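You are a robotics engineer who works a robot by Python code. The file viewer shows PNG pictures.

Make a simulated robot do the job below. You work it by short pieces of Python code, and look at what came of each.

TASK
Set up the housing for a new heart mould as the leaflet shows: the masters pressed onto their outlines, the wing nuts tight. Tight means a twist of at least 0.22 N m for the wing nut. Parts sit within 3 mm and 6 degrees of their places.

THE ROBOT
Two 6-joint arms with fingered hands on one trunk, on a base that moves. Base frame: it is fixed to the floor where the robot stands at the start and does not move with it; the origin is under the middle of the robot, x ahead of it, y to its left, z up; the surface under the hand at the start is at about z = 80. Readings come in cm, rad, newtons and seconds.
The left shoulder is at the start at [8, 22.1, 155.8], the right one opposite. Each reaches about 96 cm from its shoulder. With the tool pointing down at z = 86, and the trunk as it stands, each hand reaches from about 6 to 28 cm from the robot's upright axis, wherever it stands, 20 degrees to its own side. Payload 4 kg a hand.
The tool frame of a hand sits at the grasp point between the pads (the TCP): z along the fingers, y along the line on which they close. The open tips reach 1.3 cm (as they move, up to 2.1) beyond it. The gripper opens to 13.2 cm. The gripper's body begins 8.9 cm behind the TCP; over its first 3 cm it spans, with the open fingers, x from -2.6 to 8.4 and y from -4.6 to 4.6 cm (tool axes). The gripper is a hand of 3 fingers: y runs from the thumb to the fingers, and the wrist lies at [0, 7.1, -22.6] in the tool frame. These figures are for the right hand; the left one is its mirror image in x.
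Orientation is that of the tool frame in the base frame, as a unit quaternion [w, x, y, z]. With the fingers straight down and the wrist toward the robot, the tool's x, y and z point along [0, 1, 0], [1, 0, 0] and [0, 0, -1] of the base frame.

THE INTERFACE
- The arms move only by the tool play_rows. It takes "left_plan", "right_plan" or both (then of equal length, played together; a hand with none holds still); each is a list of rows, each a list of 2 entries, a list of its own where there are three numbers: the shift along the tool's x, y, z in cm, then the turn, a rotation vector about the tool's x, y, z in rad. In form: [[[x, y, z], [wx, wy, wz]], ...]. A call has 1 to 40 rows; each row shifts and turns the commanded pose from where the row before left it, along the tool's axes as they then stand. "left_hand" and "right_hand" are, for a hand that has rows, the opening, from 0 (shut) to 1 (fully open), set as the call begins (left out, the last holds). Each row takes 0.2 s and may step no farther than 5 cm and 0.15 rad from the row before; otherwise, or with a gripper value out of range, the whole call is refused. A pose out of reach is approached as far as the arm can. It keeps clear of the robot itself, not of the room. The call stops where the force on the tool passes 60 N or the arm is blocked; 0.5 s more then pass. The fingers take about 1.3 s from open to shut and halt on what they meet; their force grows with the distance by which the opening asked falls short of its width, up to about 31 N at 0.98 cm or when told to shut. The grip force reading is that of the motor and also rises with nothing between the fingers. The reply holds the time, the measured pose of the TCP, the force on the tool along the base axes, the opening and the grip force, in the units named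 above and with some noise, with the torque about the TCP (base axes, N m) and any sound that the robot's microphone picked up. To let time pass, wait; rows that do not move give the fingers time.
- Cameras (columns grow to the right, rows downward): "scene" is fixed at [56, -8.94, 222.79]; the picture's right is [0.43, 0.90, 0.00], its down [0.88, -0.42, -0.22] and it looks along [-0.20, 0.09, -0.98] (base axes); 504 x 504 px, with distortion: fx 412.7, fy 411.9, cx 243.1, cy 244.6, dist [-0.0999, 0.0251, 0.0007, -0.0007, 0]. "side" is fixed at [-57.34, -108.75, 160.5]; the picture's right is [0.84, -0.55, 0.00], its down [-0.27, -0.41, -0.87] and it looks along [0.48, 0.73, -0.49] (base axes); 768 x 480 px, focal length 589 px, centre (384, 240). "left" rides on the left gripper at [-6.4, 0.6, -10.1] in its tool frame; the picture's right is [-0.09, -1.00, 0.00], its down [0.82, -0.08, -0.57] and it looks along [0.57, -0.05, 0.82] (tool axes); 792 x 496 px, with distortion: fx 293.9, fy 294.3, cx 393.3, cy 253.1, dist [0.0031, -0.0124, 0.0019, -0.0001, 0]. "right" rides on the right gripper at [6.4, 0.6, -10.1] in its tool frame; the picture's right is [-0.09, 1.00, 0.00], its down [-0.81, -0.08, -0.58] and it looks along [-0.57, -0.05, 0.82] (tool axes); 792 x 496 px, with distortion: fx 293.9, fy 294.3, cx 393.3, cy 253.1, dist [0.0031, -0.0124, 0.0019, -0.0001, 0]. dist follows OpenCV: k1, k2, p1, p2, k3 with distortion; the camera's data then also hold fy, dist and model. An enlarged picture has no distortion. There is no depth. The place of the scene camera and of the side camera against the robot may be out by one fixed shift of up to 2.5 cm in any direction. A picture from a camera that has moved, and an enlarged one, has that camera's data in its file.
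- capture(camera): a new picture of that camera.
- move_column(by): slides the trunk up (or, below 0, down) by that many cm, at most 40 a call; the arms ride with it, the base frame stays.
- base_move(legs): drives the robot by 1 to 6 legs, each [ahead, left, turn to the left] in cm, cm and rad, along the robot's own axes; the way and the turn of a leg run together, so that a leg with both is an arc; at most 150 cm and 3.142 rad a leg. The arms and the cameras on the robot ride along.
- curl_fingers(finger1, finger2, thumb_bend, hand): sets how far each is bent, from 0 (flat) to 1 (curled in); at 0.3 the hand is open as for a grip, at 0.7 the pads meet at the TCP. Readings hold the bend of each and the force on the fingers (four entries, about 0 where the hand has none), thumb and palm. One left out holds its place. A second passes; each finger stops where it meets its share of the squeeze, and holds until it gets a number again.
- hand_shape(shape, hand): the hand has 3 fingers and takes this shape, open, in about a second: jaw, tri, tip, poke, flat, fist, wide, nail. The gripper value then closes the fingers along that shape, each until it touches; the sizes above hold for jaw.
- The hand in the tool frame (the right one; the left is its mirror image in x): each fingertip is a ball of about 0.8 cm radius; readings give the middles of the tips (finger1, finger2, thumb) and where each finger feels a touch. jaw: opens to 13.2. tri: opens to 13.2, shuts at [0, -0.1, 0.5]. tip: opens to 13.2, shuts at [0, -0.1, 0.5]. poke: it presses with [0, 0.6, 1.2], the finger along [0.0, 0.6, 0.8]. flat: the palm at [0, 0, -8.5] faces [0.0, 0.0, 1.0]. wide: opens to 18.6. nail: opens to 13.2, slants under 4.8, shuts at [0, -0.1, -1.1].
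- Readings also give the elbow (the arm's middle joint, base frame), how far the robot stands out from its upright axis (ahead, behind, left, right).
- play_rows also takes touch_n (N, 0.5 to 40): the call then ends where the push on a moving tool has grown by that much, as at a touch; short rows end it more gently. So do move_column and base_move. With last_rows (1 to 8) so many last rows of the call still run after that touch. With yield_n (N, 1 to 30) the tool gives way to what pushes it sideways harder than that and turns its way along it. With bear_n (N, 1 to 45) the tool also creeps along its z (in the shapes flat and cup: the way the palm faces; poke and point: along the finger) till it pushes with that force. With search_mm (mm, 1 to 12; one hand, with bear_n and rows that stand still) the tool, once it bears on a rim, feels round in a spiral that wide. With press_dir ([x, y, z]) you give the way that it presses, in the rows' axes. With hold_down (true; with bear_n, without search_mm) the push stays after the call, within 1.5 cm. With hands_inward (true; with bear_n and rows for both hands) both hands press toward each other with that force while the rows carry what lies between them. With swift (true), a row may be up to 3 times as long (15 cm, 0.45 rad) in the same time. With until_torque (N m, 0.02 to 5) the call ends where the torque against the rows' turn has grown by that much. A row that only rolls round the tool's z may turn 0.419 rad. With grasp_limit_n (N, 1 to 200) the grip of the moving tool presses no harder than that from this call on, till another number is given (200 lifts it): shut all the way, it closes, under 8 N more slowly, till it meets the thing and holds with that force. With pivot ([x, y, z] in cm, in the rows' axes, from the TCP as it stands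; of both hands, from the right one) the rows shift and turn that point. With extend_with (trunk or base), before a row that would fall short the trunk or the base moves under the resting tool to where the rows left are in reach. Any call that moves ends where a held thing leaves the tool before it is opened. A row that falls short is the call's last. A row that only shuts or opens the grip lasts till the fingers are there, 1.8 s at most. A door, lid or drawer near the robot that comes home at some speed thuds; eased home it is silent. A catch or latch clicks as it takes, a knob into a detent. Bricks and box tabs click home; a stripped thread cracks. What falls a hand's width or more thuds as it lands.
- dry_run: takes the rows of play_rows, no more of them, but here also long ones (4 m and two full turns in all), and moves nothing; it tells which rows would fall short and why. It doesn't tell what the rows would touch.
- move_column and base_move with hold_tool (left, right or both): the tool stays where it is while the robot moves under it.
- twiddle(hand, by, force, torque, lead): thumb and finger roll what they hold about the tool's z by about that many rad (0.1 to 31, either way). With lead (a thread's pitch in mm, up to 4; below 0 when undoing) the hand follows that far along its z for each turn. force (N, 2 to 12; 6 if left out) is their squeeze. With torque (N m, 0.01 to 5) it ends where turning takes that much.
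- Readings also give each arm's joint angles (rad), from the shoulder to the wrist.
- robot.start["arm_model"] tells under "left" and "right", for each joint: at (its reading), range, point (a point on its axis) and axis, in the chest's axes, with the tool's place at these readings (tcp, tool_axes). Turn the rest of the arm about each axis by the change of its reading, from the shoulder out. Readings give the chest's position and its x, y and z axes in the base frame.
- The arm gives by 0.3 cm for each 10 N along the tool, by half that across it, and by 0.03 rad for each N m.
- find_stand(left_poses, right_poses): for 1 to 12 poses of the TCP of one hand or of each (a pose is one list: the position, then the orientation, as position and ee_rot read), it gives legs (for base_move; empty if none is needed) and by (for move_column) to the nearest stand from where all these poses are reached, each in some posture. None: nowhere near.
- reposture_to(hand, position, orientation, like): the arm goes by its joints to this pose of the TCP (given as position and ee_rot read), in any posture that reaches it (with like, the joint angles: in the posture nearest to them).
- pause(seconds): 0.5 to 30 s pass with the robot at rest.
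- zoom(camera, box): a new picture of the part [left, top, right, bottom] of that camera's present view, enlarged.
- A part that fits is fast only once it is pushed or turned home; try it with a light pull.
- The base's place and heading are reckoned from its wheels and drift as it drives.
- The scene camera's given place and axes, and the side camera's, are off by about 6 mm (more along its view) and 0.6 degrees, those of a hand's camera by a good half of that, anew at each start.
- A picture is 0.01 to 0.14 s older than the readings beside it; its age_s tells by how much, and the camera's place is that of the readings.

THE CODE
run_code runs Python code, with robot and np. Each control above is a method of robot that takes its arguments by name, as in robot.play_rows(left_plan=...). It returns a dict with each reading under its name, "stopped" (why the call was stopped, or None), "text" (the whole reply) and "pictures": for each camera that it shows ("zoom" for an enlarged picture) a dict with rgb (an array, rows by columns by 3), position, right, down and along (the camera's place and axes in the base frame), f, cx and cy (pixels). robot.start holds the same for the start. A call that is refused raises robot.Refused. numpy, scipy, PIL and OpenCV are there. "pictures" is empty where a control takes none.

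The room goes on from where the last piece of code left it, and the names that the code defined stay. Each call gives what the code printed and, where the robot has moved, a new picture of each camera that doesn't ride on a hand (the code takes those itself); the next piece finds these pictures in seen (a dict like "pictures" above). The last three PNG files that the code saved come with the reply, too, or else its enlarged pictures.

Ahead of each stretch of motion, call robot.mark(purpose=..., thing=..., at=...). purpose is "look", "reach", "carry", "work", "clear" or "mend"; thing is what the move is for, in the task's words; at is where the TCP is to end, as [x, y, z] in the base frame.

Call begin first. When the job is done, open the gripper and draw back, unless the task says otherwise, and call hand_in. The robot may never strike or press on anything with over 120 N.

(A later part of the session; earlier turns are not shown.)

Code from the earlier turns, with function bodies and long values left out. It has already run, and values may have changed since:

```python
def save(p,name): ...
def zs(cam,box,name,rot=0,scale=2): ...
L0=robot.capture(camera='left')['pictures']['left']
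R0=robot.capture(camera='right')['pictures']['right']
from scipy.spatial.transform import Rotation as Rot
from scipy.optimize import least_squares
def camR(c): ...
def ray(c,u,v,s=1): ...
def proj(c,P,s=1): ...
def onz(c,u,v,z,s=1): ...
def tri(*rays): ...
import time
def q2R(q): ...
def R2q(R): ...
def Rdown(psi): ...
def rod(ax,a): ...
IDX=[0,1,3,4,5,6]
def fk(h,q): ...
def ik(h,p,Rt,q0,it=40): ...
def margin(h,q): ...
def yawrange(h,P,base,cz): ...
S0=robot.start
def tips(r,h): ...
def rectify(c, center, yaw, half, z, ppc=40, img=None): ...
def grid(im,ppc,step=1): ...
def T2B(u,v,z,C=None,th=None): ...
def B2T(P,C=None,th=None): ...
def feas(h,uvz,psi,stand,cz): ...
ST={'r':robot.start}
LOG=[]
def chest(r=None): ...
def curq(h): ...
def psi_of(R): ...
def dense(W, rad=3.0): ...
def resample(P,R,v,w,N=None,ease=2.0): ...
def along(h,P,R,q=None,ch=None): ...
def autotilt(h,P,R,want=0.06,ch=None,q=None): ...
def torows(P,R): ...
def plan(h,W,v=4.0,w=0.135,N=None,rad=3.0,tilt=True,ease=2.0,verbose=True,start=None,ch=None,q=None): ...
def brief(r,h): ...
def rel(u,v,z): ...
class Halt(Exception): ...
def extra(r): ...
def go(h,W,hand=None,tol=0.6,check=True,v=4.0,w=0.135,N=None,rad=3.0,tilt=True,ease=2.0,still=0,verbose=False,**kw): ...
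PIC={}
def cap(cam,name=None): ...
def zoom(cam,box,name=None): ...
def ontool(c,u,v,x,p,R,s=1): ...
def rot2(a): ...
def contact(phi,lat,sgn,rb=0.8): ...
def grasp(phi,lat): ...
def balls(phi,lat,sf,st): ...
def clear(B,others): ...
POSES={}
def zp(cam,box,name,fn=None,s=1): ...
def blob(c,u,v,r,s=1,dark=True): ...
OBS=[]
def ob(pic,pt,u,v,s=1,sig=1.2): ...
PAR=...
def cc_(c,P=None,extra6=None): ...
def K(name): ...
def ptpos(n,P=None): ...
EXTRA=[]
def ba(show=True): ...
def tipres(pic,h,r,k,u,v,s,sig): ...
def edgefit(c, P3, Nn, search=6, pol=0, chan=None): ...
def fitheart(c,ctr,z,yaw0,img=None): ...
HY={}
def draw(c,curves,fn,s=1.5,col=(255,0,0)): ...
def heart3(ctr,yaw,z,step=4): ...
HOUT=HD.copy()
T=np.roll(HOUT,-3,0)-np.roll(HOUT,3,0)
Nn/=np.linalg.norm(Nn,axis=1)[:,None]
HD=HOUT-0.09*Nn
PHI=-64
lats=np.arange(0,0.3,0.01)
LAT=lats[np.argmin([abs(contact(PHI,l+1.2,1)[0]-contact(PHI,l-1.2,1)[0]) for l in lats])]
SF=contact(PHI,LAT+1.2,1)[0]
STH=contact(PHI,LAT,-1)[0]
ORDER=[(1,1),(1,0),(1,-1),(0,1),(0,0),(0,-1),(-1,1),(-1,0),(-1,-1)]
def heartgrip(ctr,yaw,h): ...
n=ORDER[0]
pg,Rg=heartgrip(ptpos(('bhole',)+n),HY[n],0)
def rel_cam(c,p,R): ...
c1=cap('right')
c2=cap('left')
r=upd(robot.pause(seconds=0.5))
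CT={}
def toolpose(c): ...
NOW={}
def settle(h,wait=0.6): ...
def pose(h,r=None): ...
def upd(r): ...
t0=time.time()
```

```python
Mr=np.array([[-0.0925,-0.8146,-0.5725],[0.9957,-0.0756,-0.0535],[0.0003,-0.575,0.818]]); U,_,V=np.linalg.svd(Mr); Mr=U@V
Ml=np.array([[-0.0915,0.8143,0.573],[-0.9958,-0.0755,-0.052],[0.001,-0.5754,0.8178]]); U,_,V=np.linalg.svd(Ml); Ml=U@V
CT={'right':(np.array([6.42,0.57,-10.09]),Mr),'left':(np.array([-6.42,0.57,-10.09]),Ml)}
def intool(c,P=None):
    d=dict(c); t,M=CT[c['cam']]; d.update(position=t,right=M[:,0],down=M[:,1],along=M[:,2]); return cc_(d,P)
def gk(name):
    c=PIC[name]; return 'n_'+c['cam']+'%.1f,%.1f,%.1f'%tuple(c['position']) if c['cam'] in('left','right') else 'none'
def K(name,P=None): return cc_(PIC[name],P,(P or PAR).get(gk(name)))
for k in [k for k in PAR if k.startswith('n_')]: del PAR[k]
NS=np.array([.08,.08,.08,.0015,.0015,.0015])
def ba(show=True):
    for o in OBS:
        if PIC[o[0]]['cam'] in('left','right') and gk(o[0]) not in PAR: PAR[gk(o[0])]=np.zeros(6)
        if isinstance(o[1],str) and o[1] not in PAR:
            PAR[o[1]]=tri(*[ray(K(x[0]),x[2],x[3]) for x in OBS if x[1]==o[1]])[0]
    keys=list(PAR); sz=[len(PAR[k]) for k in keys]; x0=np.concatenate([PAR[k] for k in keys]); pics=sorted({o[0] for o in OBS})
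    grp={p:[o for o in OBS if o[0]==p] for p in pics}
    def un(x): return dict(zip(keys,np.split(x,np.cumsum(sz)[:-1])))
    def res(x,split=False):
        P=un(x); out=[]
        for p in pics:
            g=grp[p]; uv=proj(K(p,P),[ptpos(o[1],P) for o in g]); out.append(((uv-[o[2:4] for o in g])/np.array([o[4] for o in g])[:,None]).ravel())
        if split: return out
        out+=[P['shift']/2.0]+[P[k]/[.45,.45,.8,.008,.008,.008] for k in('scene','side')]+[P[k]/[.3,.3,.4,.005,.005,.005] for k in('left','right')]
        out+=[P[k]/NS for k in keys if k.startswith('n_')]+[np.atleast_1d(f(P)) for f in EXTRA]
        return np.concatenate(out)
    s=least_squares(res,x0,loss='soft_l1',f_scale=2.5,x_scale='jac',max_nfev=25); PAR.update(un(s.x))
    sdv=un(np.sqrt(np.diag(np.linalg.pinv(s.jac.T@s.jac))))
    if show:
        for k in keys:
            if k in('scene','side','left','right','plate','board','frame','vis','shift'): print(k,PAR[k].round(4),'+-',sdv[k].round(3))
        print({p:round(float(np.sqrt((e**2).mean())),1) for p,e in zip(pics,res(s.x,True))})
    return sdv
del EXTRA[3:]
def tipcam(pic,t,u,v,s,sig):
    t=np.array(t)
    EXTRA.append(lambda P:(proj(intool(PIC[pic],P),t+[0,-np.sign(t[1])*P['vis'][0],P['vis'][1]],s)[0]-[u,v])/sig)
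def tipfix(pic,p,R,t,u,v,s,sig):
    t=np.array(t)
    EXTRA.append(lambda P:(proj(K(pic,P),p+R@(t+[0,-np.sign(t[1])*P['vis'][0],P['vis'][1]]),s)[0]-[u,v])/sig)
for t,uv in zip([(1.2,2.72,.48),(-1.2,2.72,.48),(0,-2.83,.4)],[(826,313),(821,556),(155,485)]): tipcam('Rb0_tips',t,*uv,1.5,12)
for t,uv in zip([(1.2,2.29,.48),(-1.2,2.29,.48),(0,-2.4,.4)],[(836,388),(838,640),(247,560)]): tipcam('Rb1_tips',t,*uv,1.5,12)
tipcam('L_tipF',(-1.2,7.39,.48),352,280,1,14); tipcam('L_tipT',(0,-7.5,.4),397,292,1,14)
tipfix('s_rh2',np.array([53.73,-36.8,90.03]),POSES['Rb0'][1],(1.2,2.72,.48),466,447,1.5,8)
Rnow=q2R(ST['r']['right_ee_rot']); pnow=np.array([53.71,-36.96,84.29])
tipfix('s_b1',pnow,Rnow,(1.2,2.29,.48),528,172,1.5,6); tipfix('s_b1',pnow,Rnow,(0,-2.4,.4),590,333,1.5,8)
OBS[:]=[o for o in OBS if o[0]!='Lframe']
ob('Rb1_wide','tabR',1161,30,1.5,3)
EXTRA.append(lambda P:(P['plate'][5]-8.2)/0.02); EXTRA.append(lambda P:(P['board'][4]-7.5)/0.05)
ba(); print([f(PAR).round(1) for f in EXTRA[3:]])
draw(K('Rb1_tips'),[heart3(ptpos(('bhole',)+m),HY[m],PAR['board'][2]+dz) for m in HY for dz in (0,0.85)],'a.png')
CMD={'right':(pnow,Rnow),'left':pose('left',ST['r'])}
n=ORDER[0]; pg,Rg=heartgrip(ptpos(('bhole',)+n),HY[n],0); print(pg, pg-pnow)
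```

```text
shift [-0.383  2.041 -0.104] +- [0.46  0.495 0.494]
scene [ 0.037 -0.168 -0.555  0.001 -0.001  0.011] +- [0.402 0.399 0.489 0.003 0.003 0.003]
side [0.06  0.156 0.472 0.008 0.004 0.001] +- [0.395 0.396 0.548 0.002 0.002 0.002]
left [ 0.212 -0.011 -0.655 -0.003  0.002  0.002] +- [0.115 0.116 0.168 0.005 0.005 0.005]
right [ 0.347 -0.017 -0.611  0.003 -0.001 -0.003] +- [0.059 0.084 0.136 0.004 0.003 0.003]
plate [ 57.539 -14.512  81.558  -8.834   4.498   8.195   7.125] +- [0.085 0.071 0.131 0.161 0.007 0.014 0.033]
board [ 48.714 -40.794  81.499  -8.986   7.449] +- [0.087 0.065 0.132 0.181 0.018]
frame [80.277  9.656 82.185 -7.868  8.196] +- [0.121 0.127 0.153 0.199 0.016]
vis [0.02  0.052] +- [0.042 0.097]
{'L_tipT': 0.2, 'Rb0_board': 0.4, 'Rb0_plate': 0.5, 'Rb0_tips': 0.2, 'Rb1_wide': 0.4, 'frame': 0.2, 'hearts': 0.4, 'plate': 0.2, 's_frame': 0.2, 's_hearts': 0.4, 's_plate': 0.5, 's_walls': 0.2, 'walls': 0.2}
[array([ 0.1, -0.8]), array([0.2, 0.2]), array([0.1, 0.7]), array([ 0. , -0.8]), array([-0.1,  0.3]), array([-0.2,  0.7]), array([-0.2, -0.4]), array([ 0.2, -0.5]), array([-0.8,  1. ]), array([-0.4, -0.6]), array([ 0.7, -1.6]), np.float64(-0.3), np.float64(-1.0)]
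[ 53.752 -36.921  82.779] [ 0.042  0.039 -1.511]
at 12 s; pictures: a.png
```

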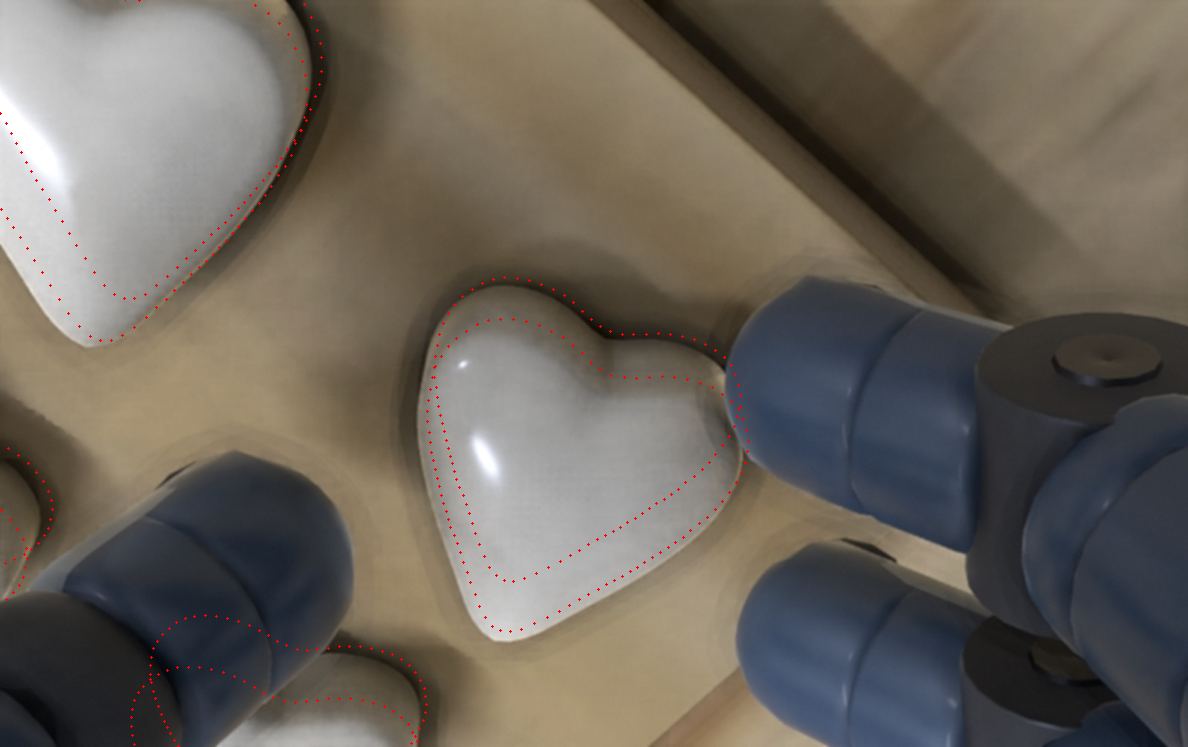

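```python
def pose(h,r=None):
    if r is None: return CMD[h]
    return np.array(r[h+'_position'],float),q2R(r[h+'_ee_rot'])
def apply_rows(h,rows):
    p,R=CMD[h]
    for s,w in rows: p=p+R@np.array(s); R=R@Rot.from_rotvec(w).as_matrix()
    CMD[h]=(p,R)
def meas(h,r=None,wait=0.5):
    time.sleep(wait); p,R=toolpose(cap(h)); p2,R2=pose(h,r or ST['r']); return (p+p2)/2,R
def play(h,rows,hand=None,quiet=False,**kw):
    args={h+'_plan':[[[float(a) for a in s],[float(a) for a in w]] for s,w in rows]}
    if hand is not None: args[h+'_hand']=float(hand)
    r=upd(robot.play_rows(**args,**kw)); 
    e=[l for l in extra(r) if 'joints allow' not in l]
    if not quiet: brief(r,h)
    if e: print('   ',e)
    if r['stopped'] or any(k in kw for k in('bear_n','yield_n')): CMD[h]=meas(h,r)
    else: apply_rows(h,rows)
    return r
Z0=[[0,0,0],[0,0,0]]
def go(h,W,hand=None,tol=0.6,check=True,v=4.0,w=0.135,N=None,rad=3.0,tilt=True,ease=2.0,after=[],verbose=False,**kw):
    rows=plan(h,W,v=v,w=w,N=N,rad=rad,tilt=tilt,ease=ease,verbose=verbose)+list(after)
    if check:
        t=robot.dry_run(**{h+'_plan':rows})['text']
        if 'every row is in reach' not in t: print(t); raise Halt('dry run')
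    r=play(h,rows,hand,**kw)
    if tol is not None:
        p,R=pose(h,r); d=np.linalg.norm(p-CMD[h][0]); da=Rot.from_matrix(R.T@CMD[h][1]).magnitude()
        if r['stopped'] or d>tol or da>0.04: CMD[h]=meas(h,r); raise Halt(f'ended {d:.2f} cm {da:.3f} rad off; {r["stopped"]}')
    return r
def dz(d,n=1): return [[[0,0,d],[0,0,0]]]*n
robot.mark(purpose='reach',thing='first master',at=pg.round(1).tolist())
r=go('right',[(pg+[0,0,0.35],Rg)],v=0.5,ease=1,after=dz(0.06,12),touch_n=2.0,tol=None)
print(r['text']); print(CMD['right'][0])
zp('right',[290,140,500,272],'Rb2_tips','a.png',1.5); zp('side',[570,258,650,308],'s_b2','c.png',1.5)
```

```text
t=13.7 right p=[ 53.88 -37.    83.09] psi=36.77 zax=[-0.002 -0.008] F=[0.4, 0.0, 0.5] T=[0.0, -0.02, 0.02] w=3.04 g=0.1 cz=158.43 stop=stopped in row 8 (right hand): the force on the tool changed by as much as was asked; the commanded pose now lies on the row's line, as far along as the tool got
    ["stopped in row 8 (right hand): the force on the tool changed by as much as was asked; the commanded pose now lies on the row's line, as far along as the tool got"]
t: 13.7
left_position: [84.54, 6.62, 96.69]
left_ee_rot: [0.006, 0.755, 0.656, 0.006]
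left_contact_force: [0.3, 0.4, 0.8]
left_wrist_torque: [0.0, -0.01, -0.02]
left_width: 13.2
left_finger_force: 0.0
left_shape: jaw
left_bend: [0.3, 0.3, 0.3]
left_finger forces: [0.0, 0.1, 0.0, 0.0, 0.0, 0.0]
left_fingertips: [[-1.16, 7.39, 0.46], [1.17, 7.39, 0.47], [-0.04, -7.47, 0.39]]
left_joint angles: [0.0, 0.661, 0.0, 0.679, -0.002, -2.018, 0.002]
left_elbow: [59.0, 10.43, 131.12]
right_position: [53.88, -37.0, 83.09]
right_ee_rot: [0.001, 0.448, 0.894, -0.004]
right_contact_force: [0.4, 0.0, 0.5]
right_wrist_torque: [0.0, -0.02, 0.02]
right_width: 3.04
right_finger_force: 0.1
right_shape: tip
right_bend: [0.61, 0.61, 0.61]
right_finger forces: [0.0, 0.0, 0.0, 0.1, 0.0, 0.0]
right_fingertips: [[1.25, 2.34, 0.49], [-1.21, 2.24, 0.47], [-0.03, -2.41, 0.42]]
right_joint angles: [-0.056, -0.056, 0.0, 1.286, -0.456, -1.77, -0.689]
right_elbow: [28.67, -29.9, 120.76]
right joints allow a turn about the tool's z of: [3.84, -2.094]
trunk travel left (down, up): [-83.6, 0.4]
robot x, y, heading: [22.07, -6.75, -0.141]
stands out: [72.3, 29.0, 29.2, 30.7]
chest position: [22.4, -6.88, 158.43]
chest axes: [[0.99, -0.1412, -0.0026], [0.1412, 0.99, 0.0], [0.0026, -0.0004, 1.0]]
stopped in row 8 (right hand): the force on the tool changed by as much as was asked; the commanded pose now lies on the row's line, as far along as the tool got
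[ 53.859 -36.955  83.127]
at 14 s; pictures: scene, side, a.png, c.png
```

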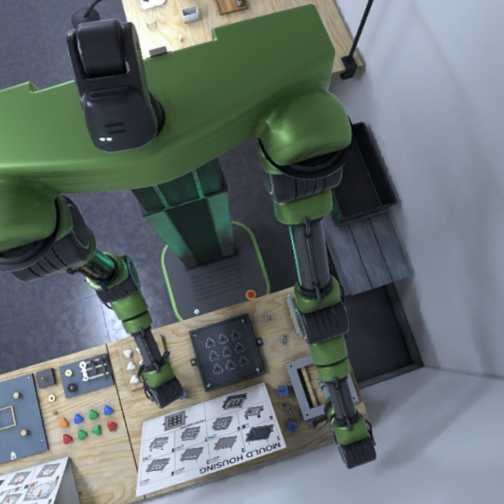

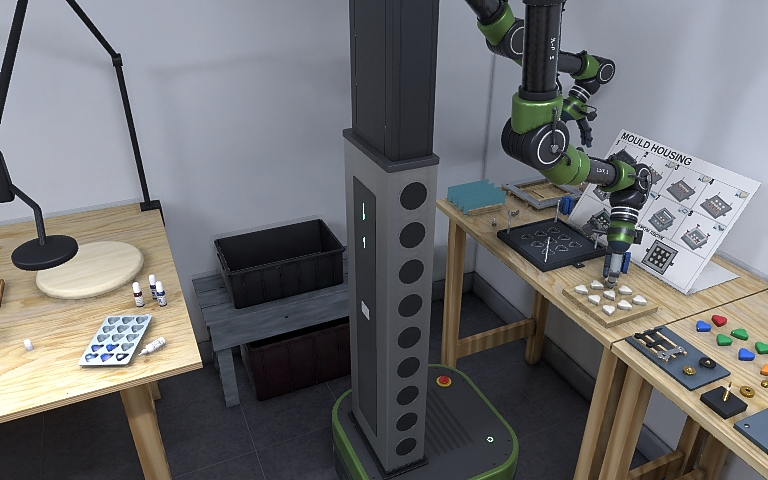

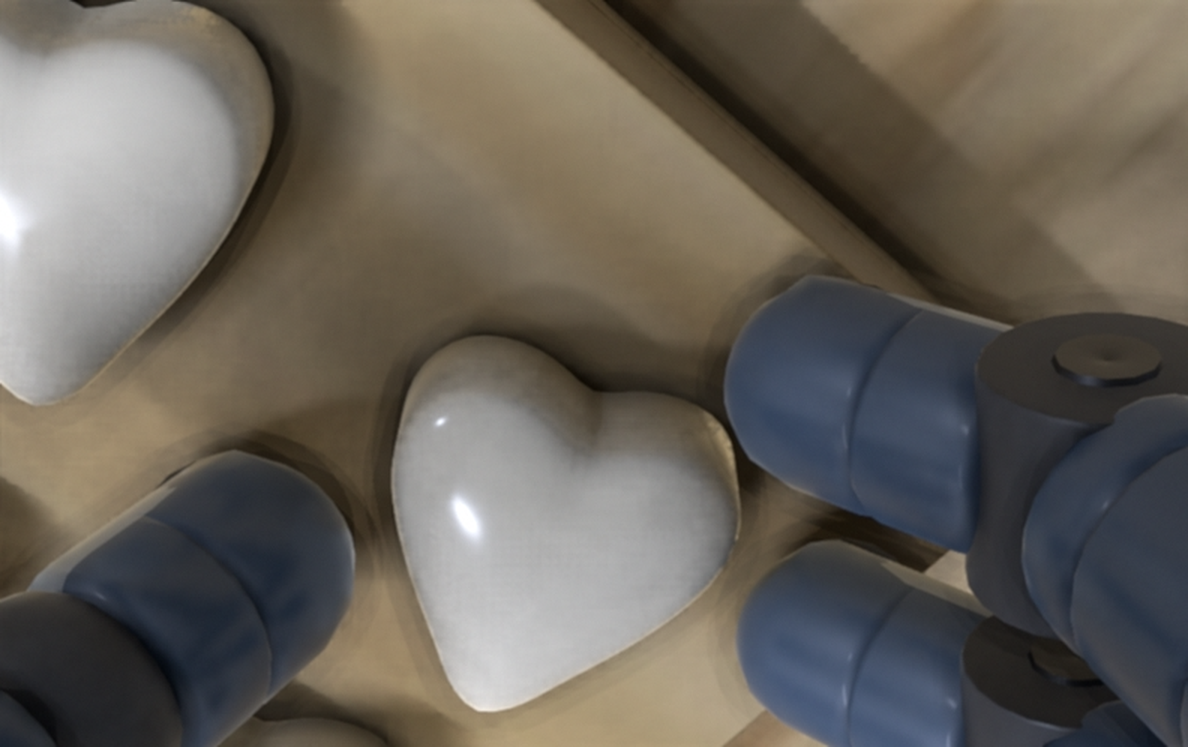

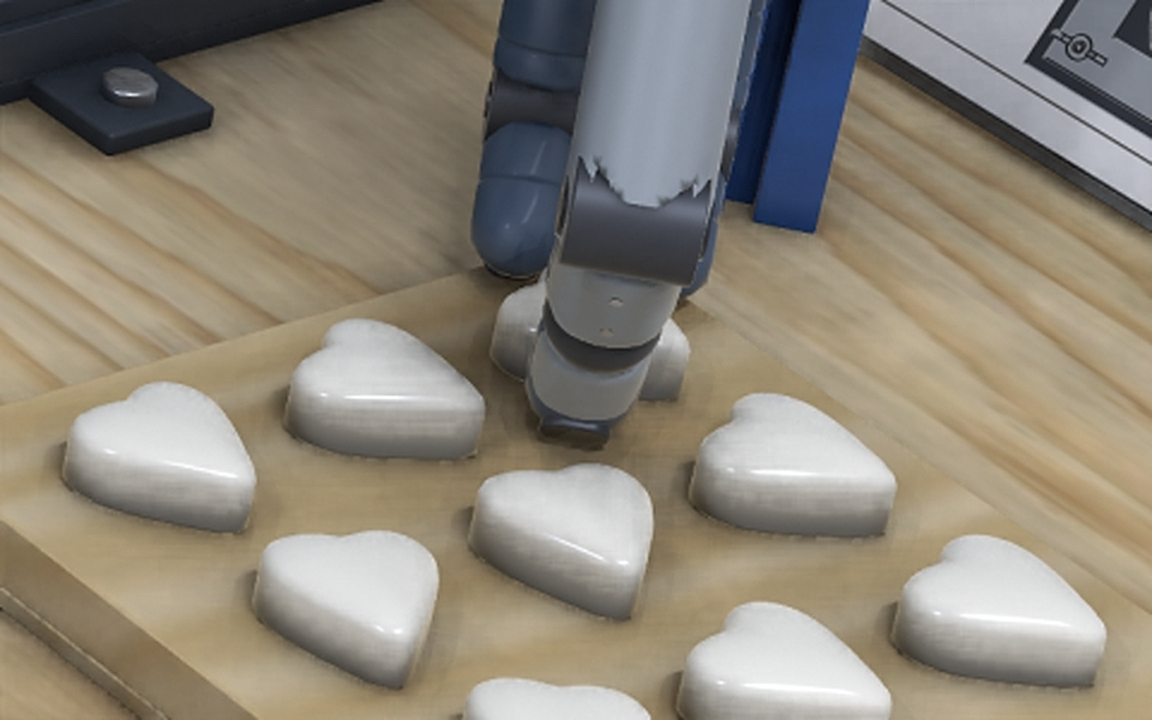

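```python
r=play('right',[Z0],hand=0,grasp_limit_n=18)
print(r['right_fingertips'],r['right_finger forces'],[l for l in r['text'].split('\n') if 'touch' in l])
time.sleep(0.5)
zp('right',[290,140,500,272],'Rb3_tips','a.png',1.5); zp('side',[570,258,650,308],'s_b3','c.png',1.5)
```

```text
t=14.9 right p=[ 53.87 -37.    83.1 ] psi=36.51 zax=[-0.001 -0.006] F=[-0.3, 0.2, 0.1] T=[-0.02, 0.0, -0.01] w=1.75 g=12.8 cz=158.43 stop=None
[[1.26, 1.39, 0.57], [-1.19, 1.49, 0.55], [-0.02, -1.73, 0.39]] [5.1, 6.7, 0.0, 0.1, 9.1, 0.0] ['right_touch: [[0.56, 1.23, 0.63], [-0.8, 1.08, 0.63], [-0.01, -1.1, 0.64]]']
at 15 s; pictures: scene, side, a.png, c.png
```

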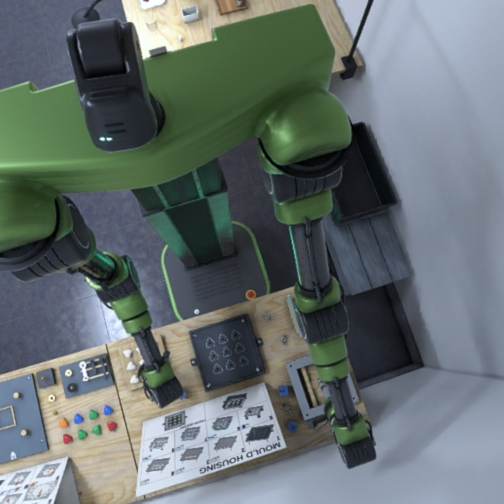

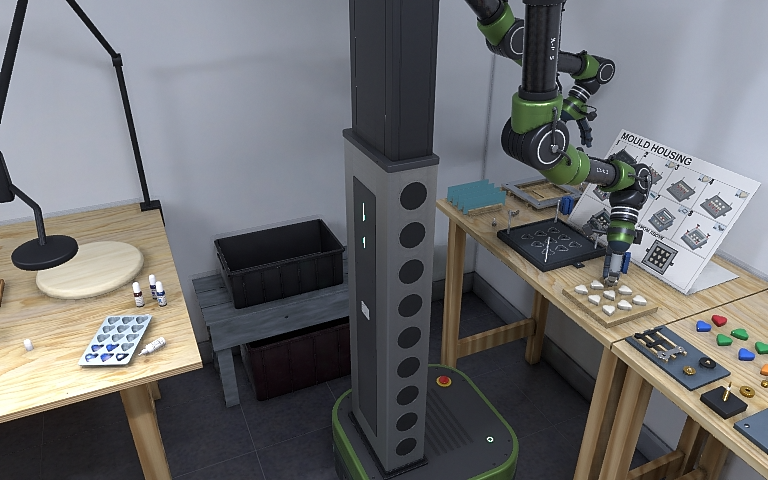

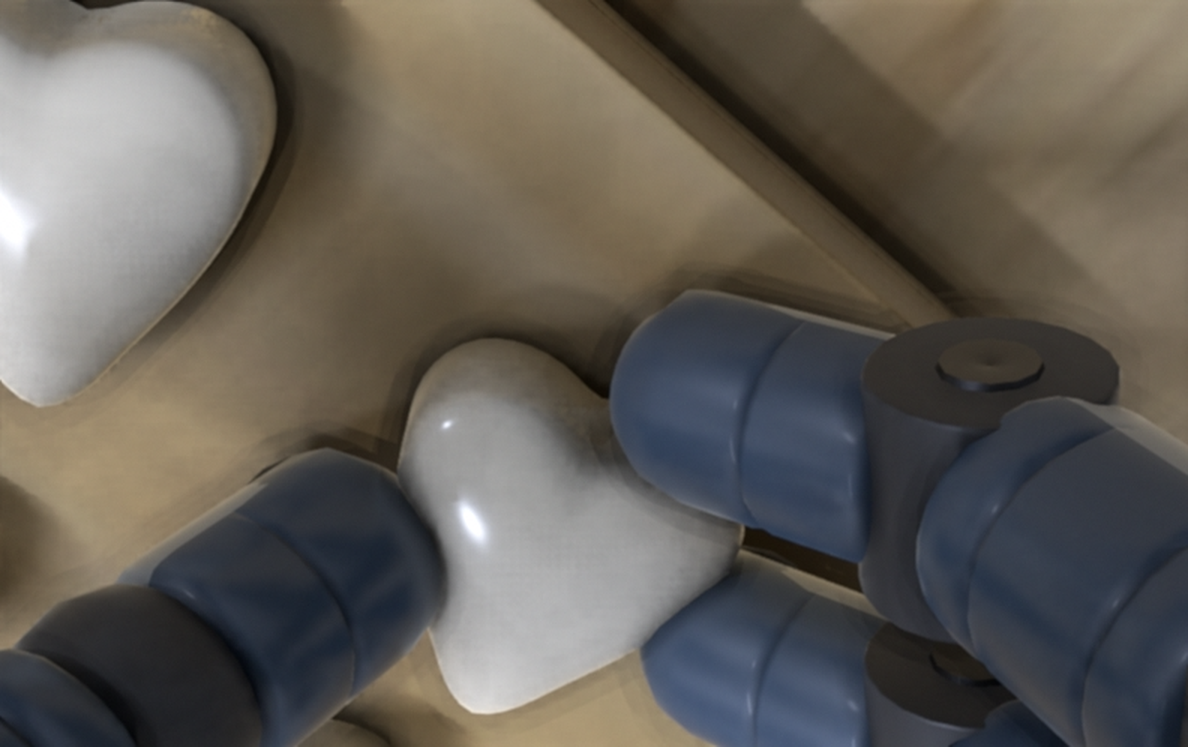

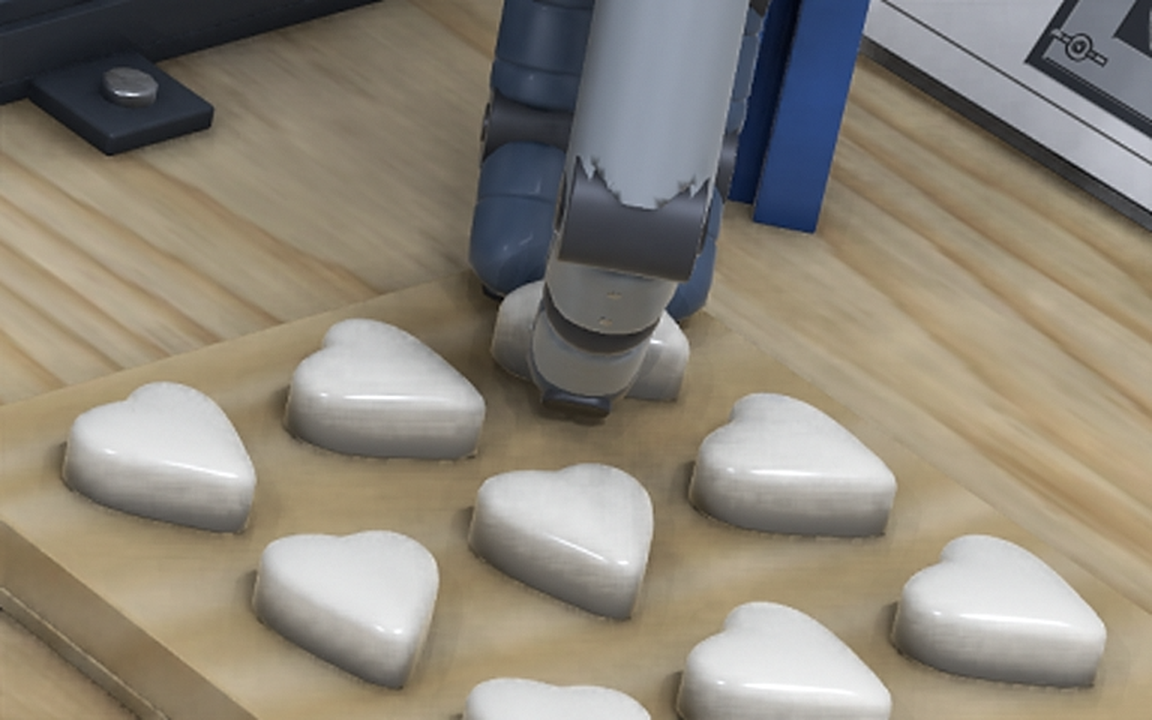

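```python
ptgt=ptpos(('hole',1,1))
robot.mark(purpose='carry',thing='first master',at=(ptgt+[0,0,1.6]).round(1).tolist())
r=play('right',dz(-0.3)+dz(-0.6)+dz(-0.8,2)+dz(-0.5))
print(r['right_fingertips'],r['right_finger forces'],[l for l in r['text'].split('\n') if 'touch' in l])
time.sleep(0.6)
zp('right',[290,140,500,272],'Rb4_tips','a.png',1.5); zp('side',[580,250,650,294],'s_b4','c.png',1.5)
```

```text
t=16.6 right p=[ 54.   -36.97  86.  ] psi=36.66 zax=[-0.003 -0.005] F=[-0.7, 0.3, 0.4] T=[0.0, -0.01, 0.0] w=1.73 g=17.8 cz=158.44 stop=None
[[1.19, 1.42, 0.45], [-1.19, 1.49, 0.55], [0.04, -1.55, 0.28]] [6.9, 9.4, 0.0, 0.0, 12.7, 0.0] ['right_touch: [[0.62, 1.11, 0.53], [-0.8, 1.05, 0.52], [-0.02, -1.12, 0.53]]']
at 17 s; pictures: scene, side, a.png, c.png
```

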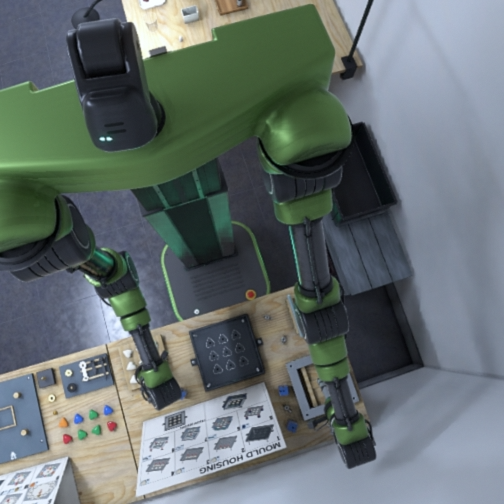

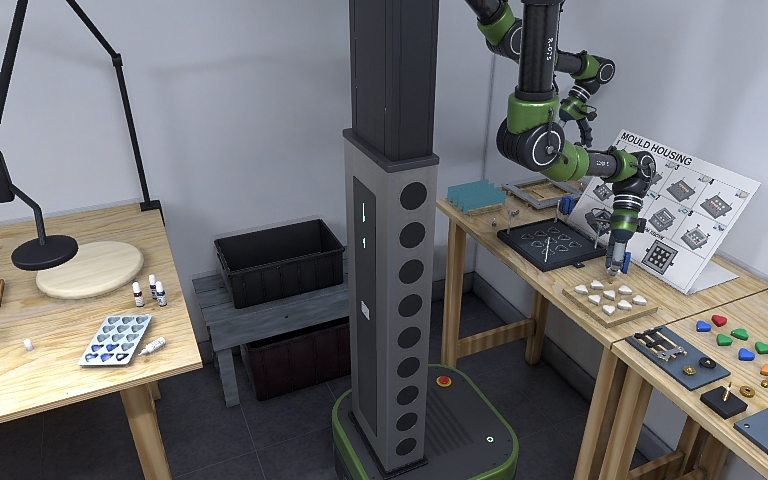

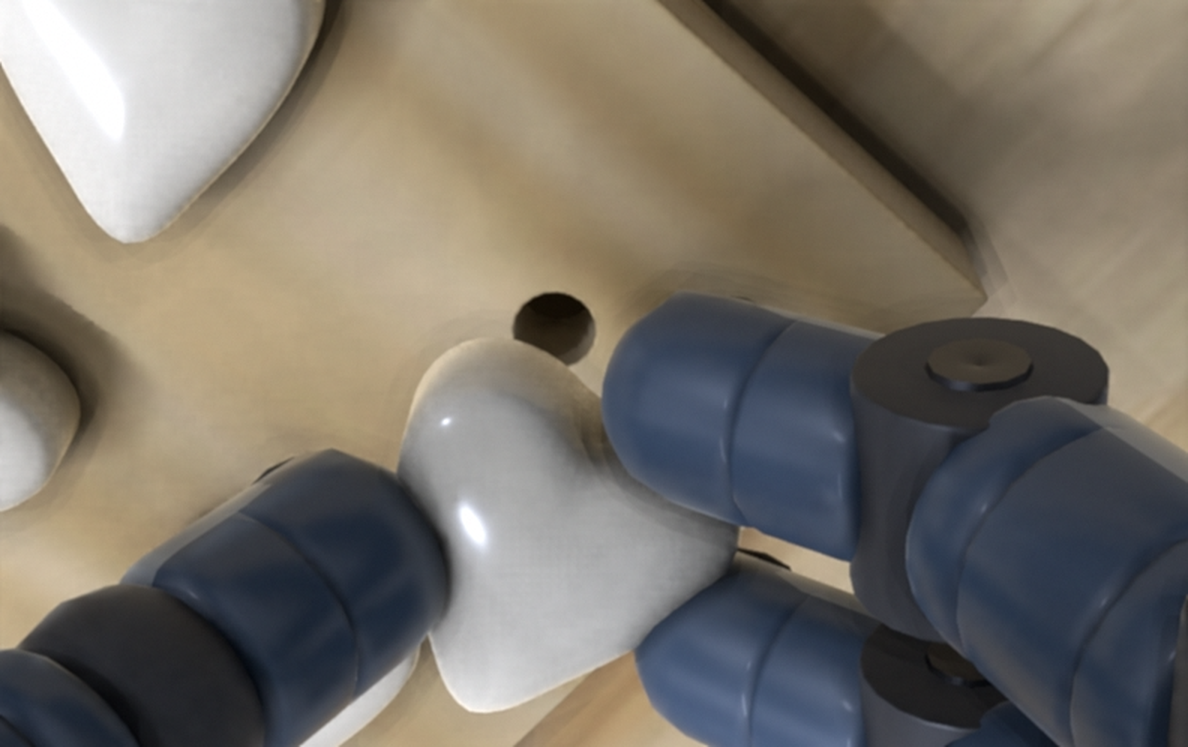

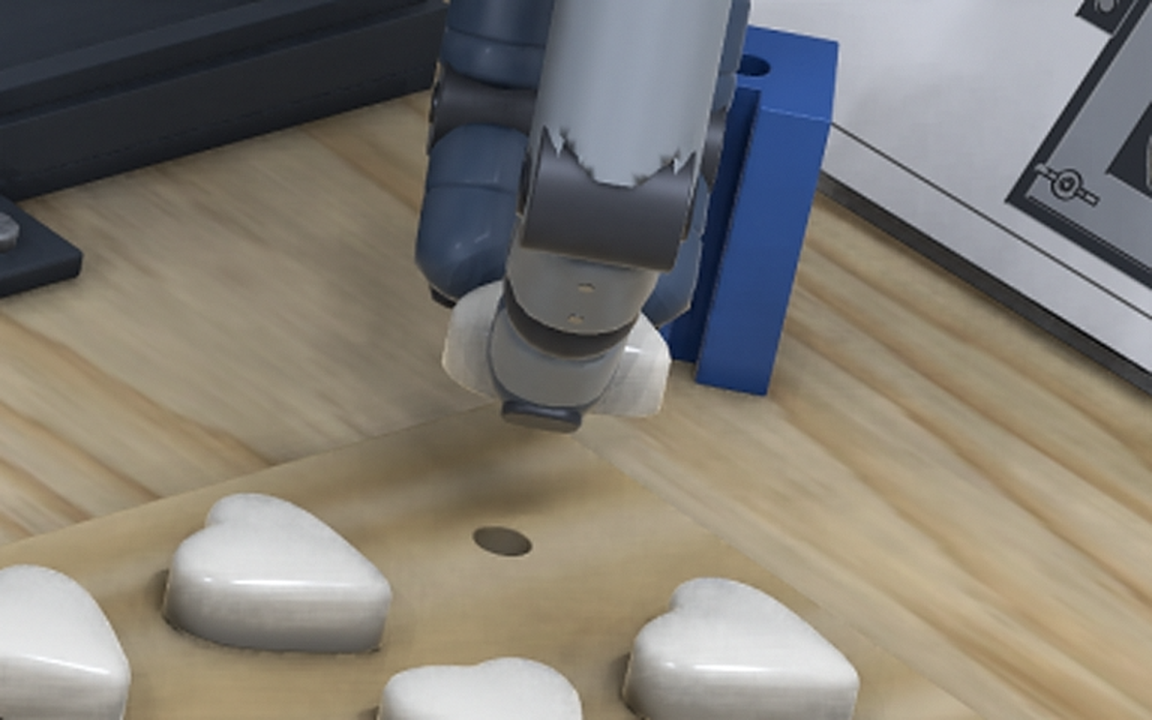

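```python
ob('Rb4_tips',('bhole',1,1),554,329,1.5,1.5); ob('s_b4',('bhole',1,1),502,541,1.5,1.0); ob('Rb4_tips',('board',1,1),986,300,1.5,3)
ZT=83.12
C0=PAR['plate'][:3].copy(); TH=PAR['plate'][3]
def carry_path(p0,R0,p1,R1,zc):
    a0,a1=psi_of(R0),psi_of(R1); g=T2B(0,-9.5,zc)
    f=np.linalg.norm(g[:2]-p0[:2]); f=f/(f+np.linalg.norm(p1[:2]-g[:2]))
    return [(g,Rdown(a0+f*(a1-a0)),6.0),(p1,R1)]
pp,Rp=heartgrip(ptpos(('hole',1,1)),TH,0); pp[2]=ZT+2.9
W=carry_path(*CMD['right'],pp,Rp,ZT+3.1)
r=go('right',W,verbose=True)
time.sleep(0.8)
zp('right',[290,140,500,272],'Rp1_tips','a.png',1.5); zp('right',[100,0,700,376],'Rp1_wide','b.png',1.5); zp('side',[515,205,595,255],'s_p1','c.png',1.5)
```

```text
right rows 16 tilt 4.5 margins [1.42 1.07 1.14 2.14 0.05 1.61] ikerr 0.0 maxdq 0.16
t=20.3 right p=[ 62.8  -10.76  86.04] psi=-73.09 zax=[0. 0.] F=[-0.5, -0.7, -0.2] T=[-0.02, 0.01, -0.02] w=1.7 g=17.7 cz=158.33 stop=None
at 20 s; pictures: scene, side, a.png, b.png, c.png
```

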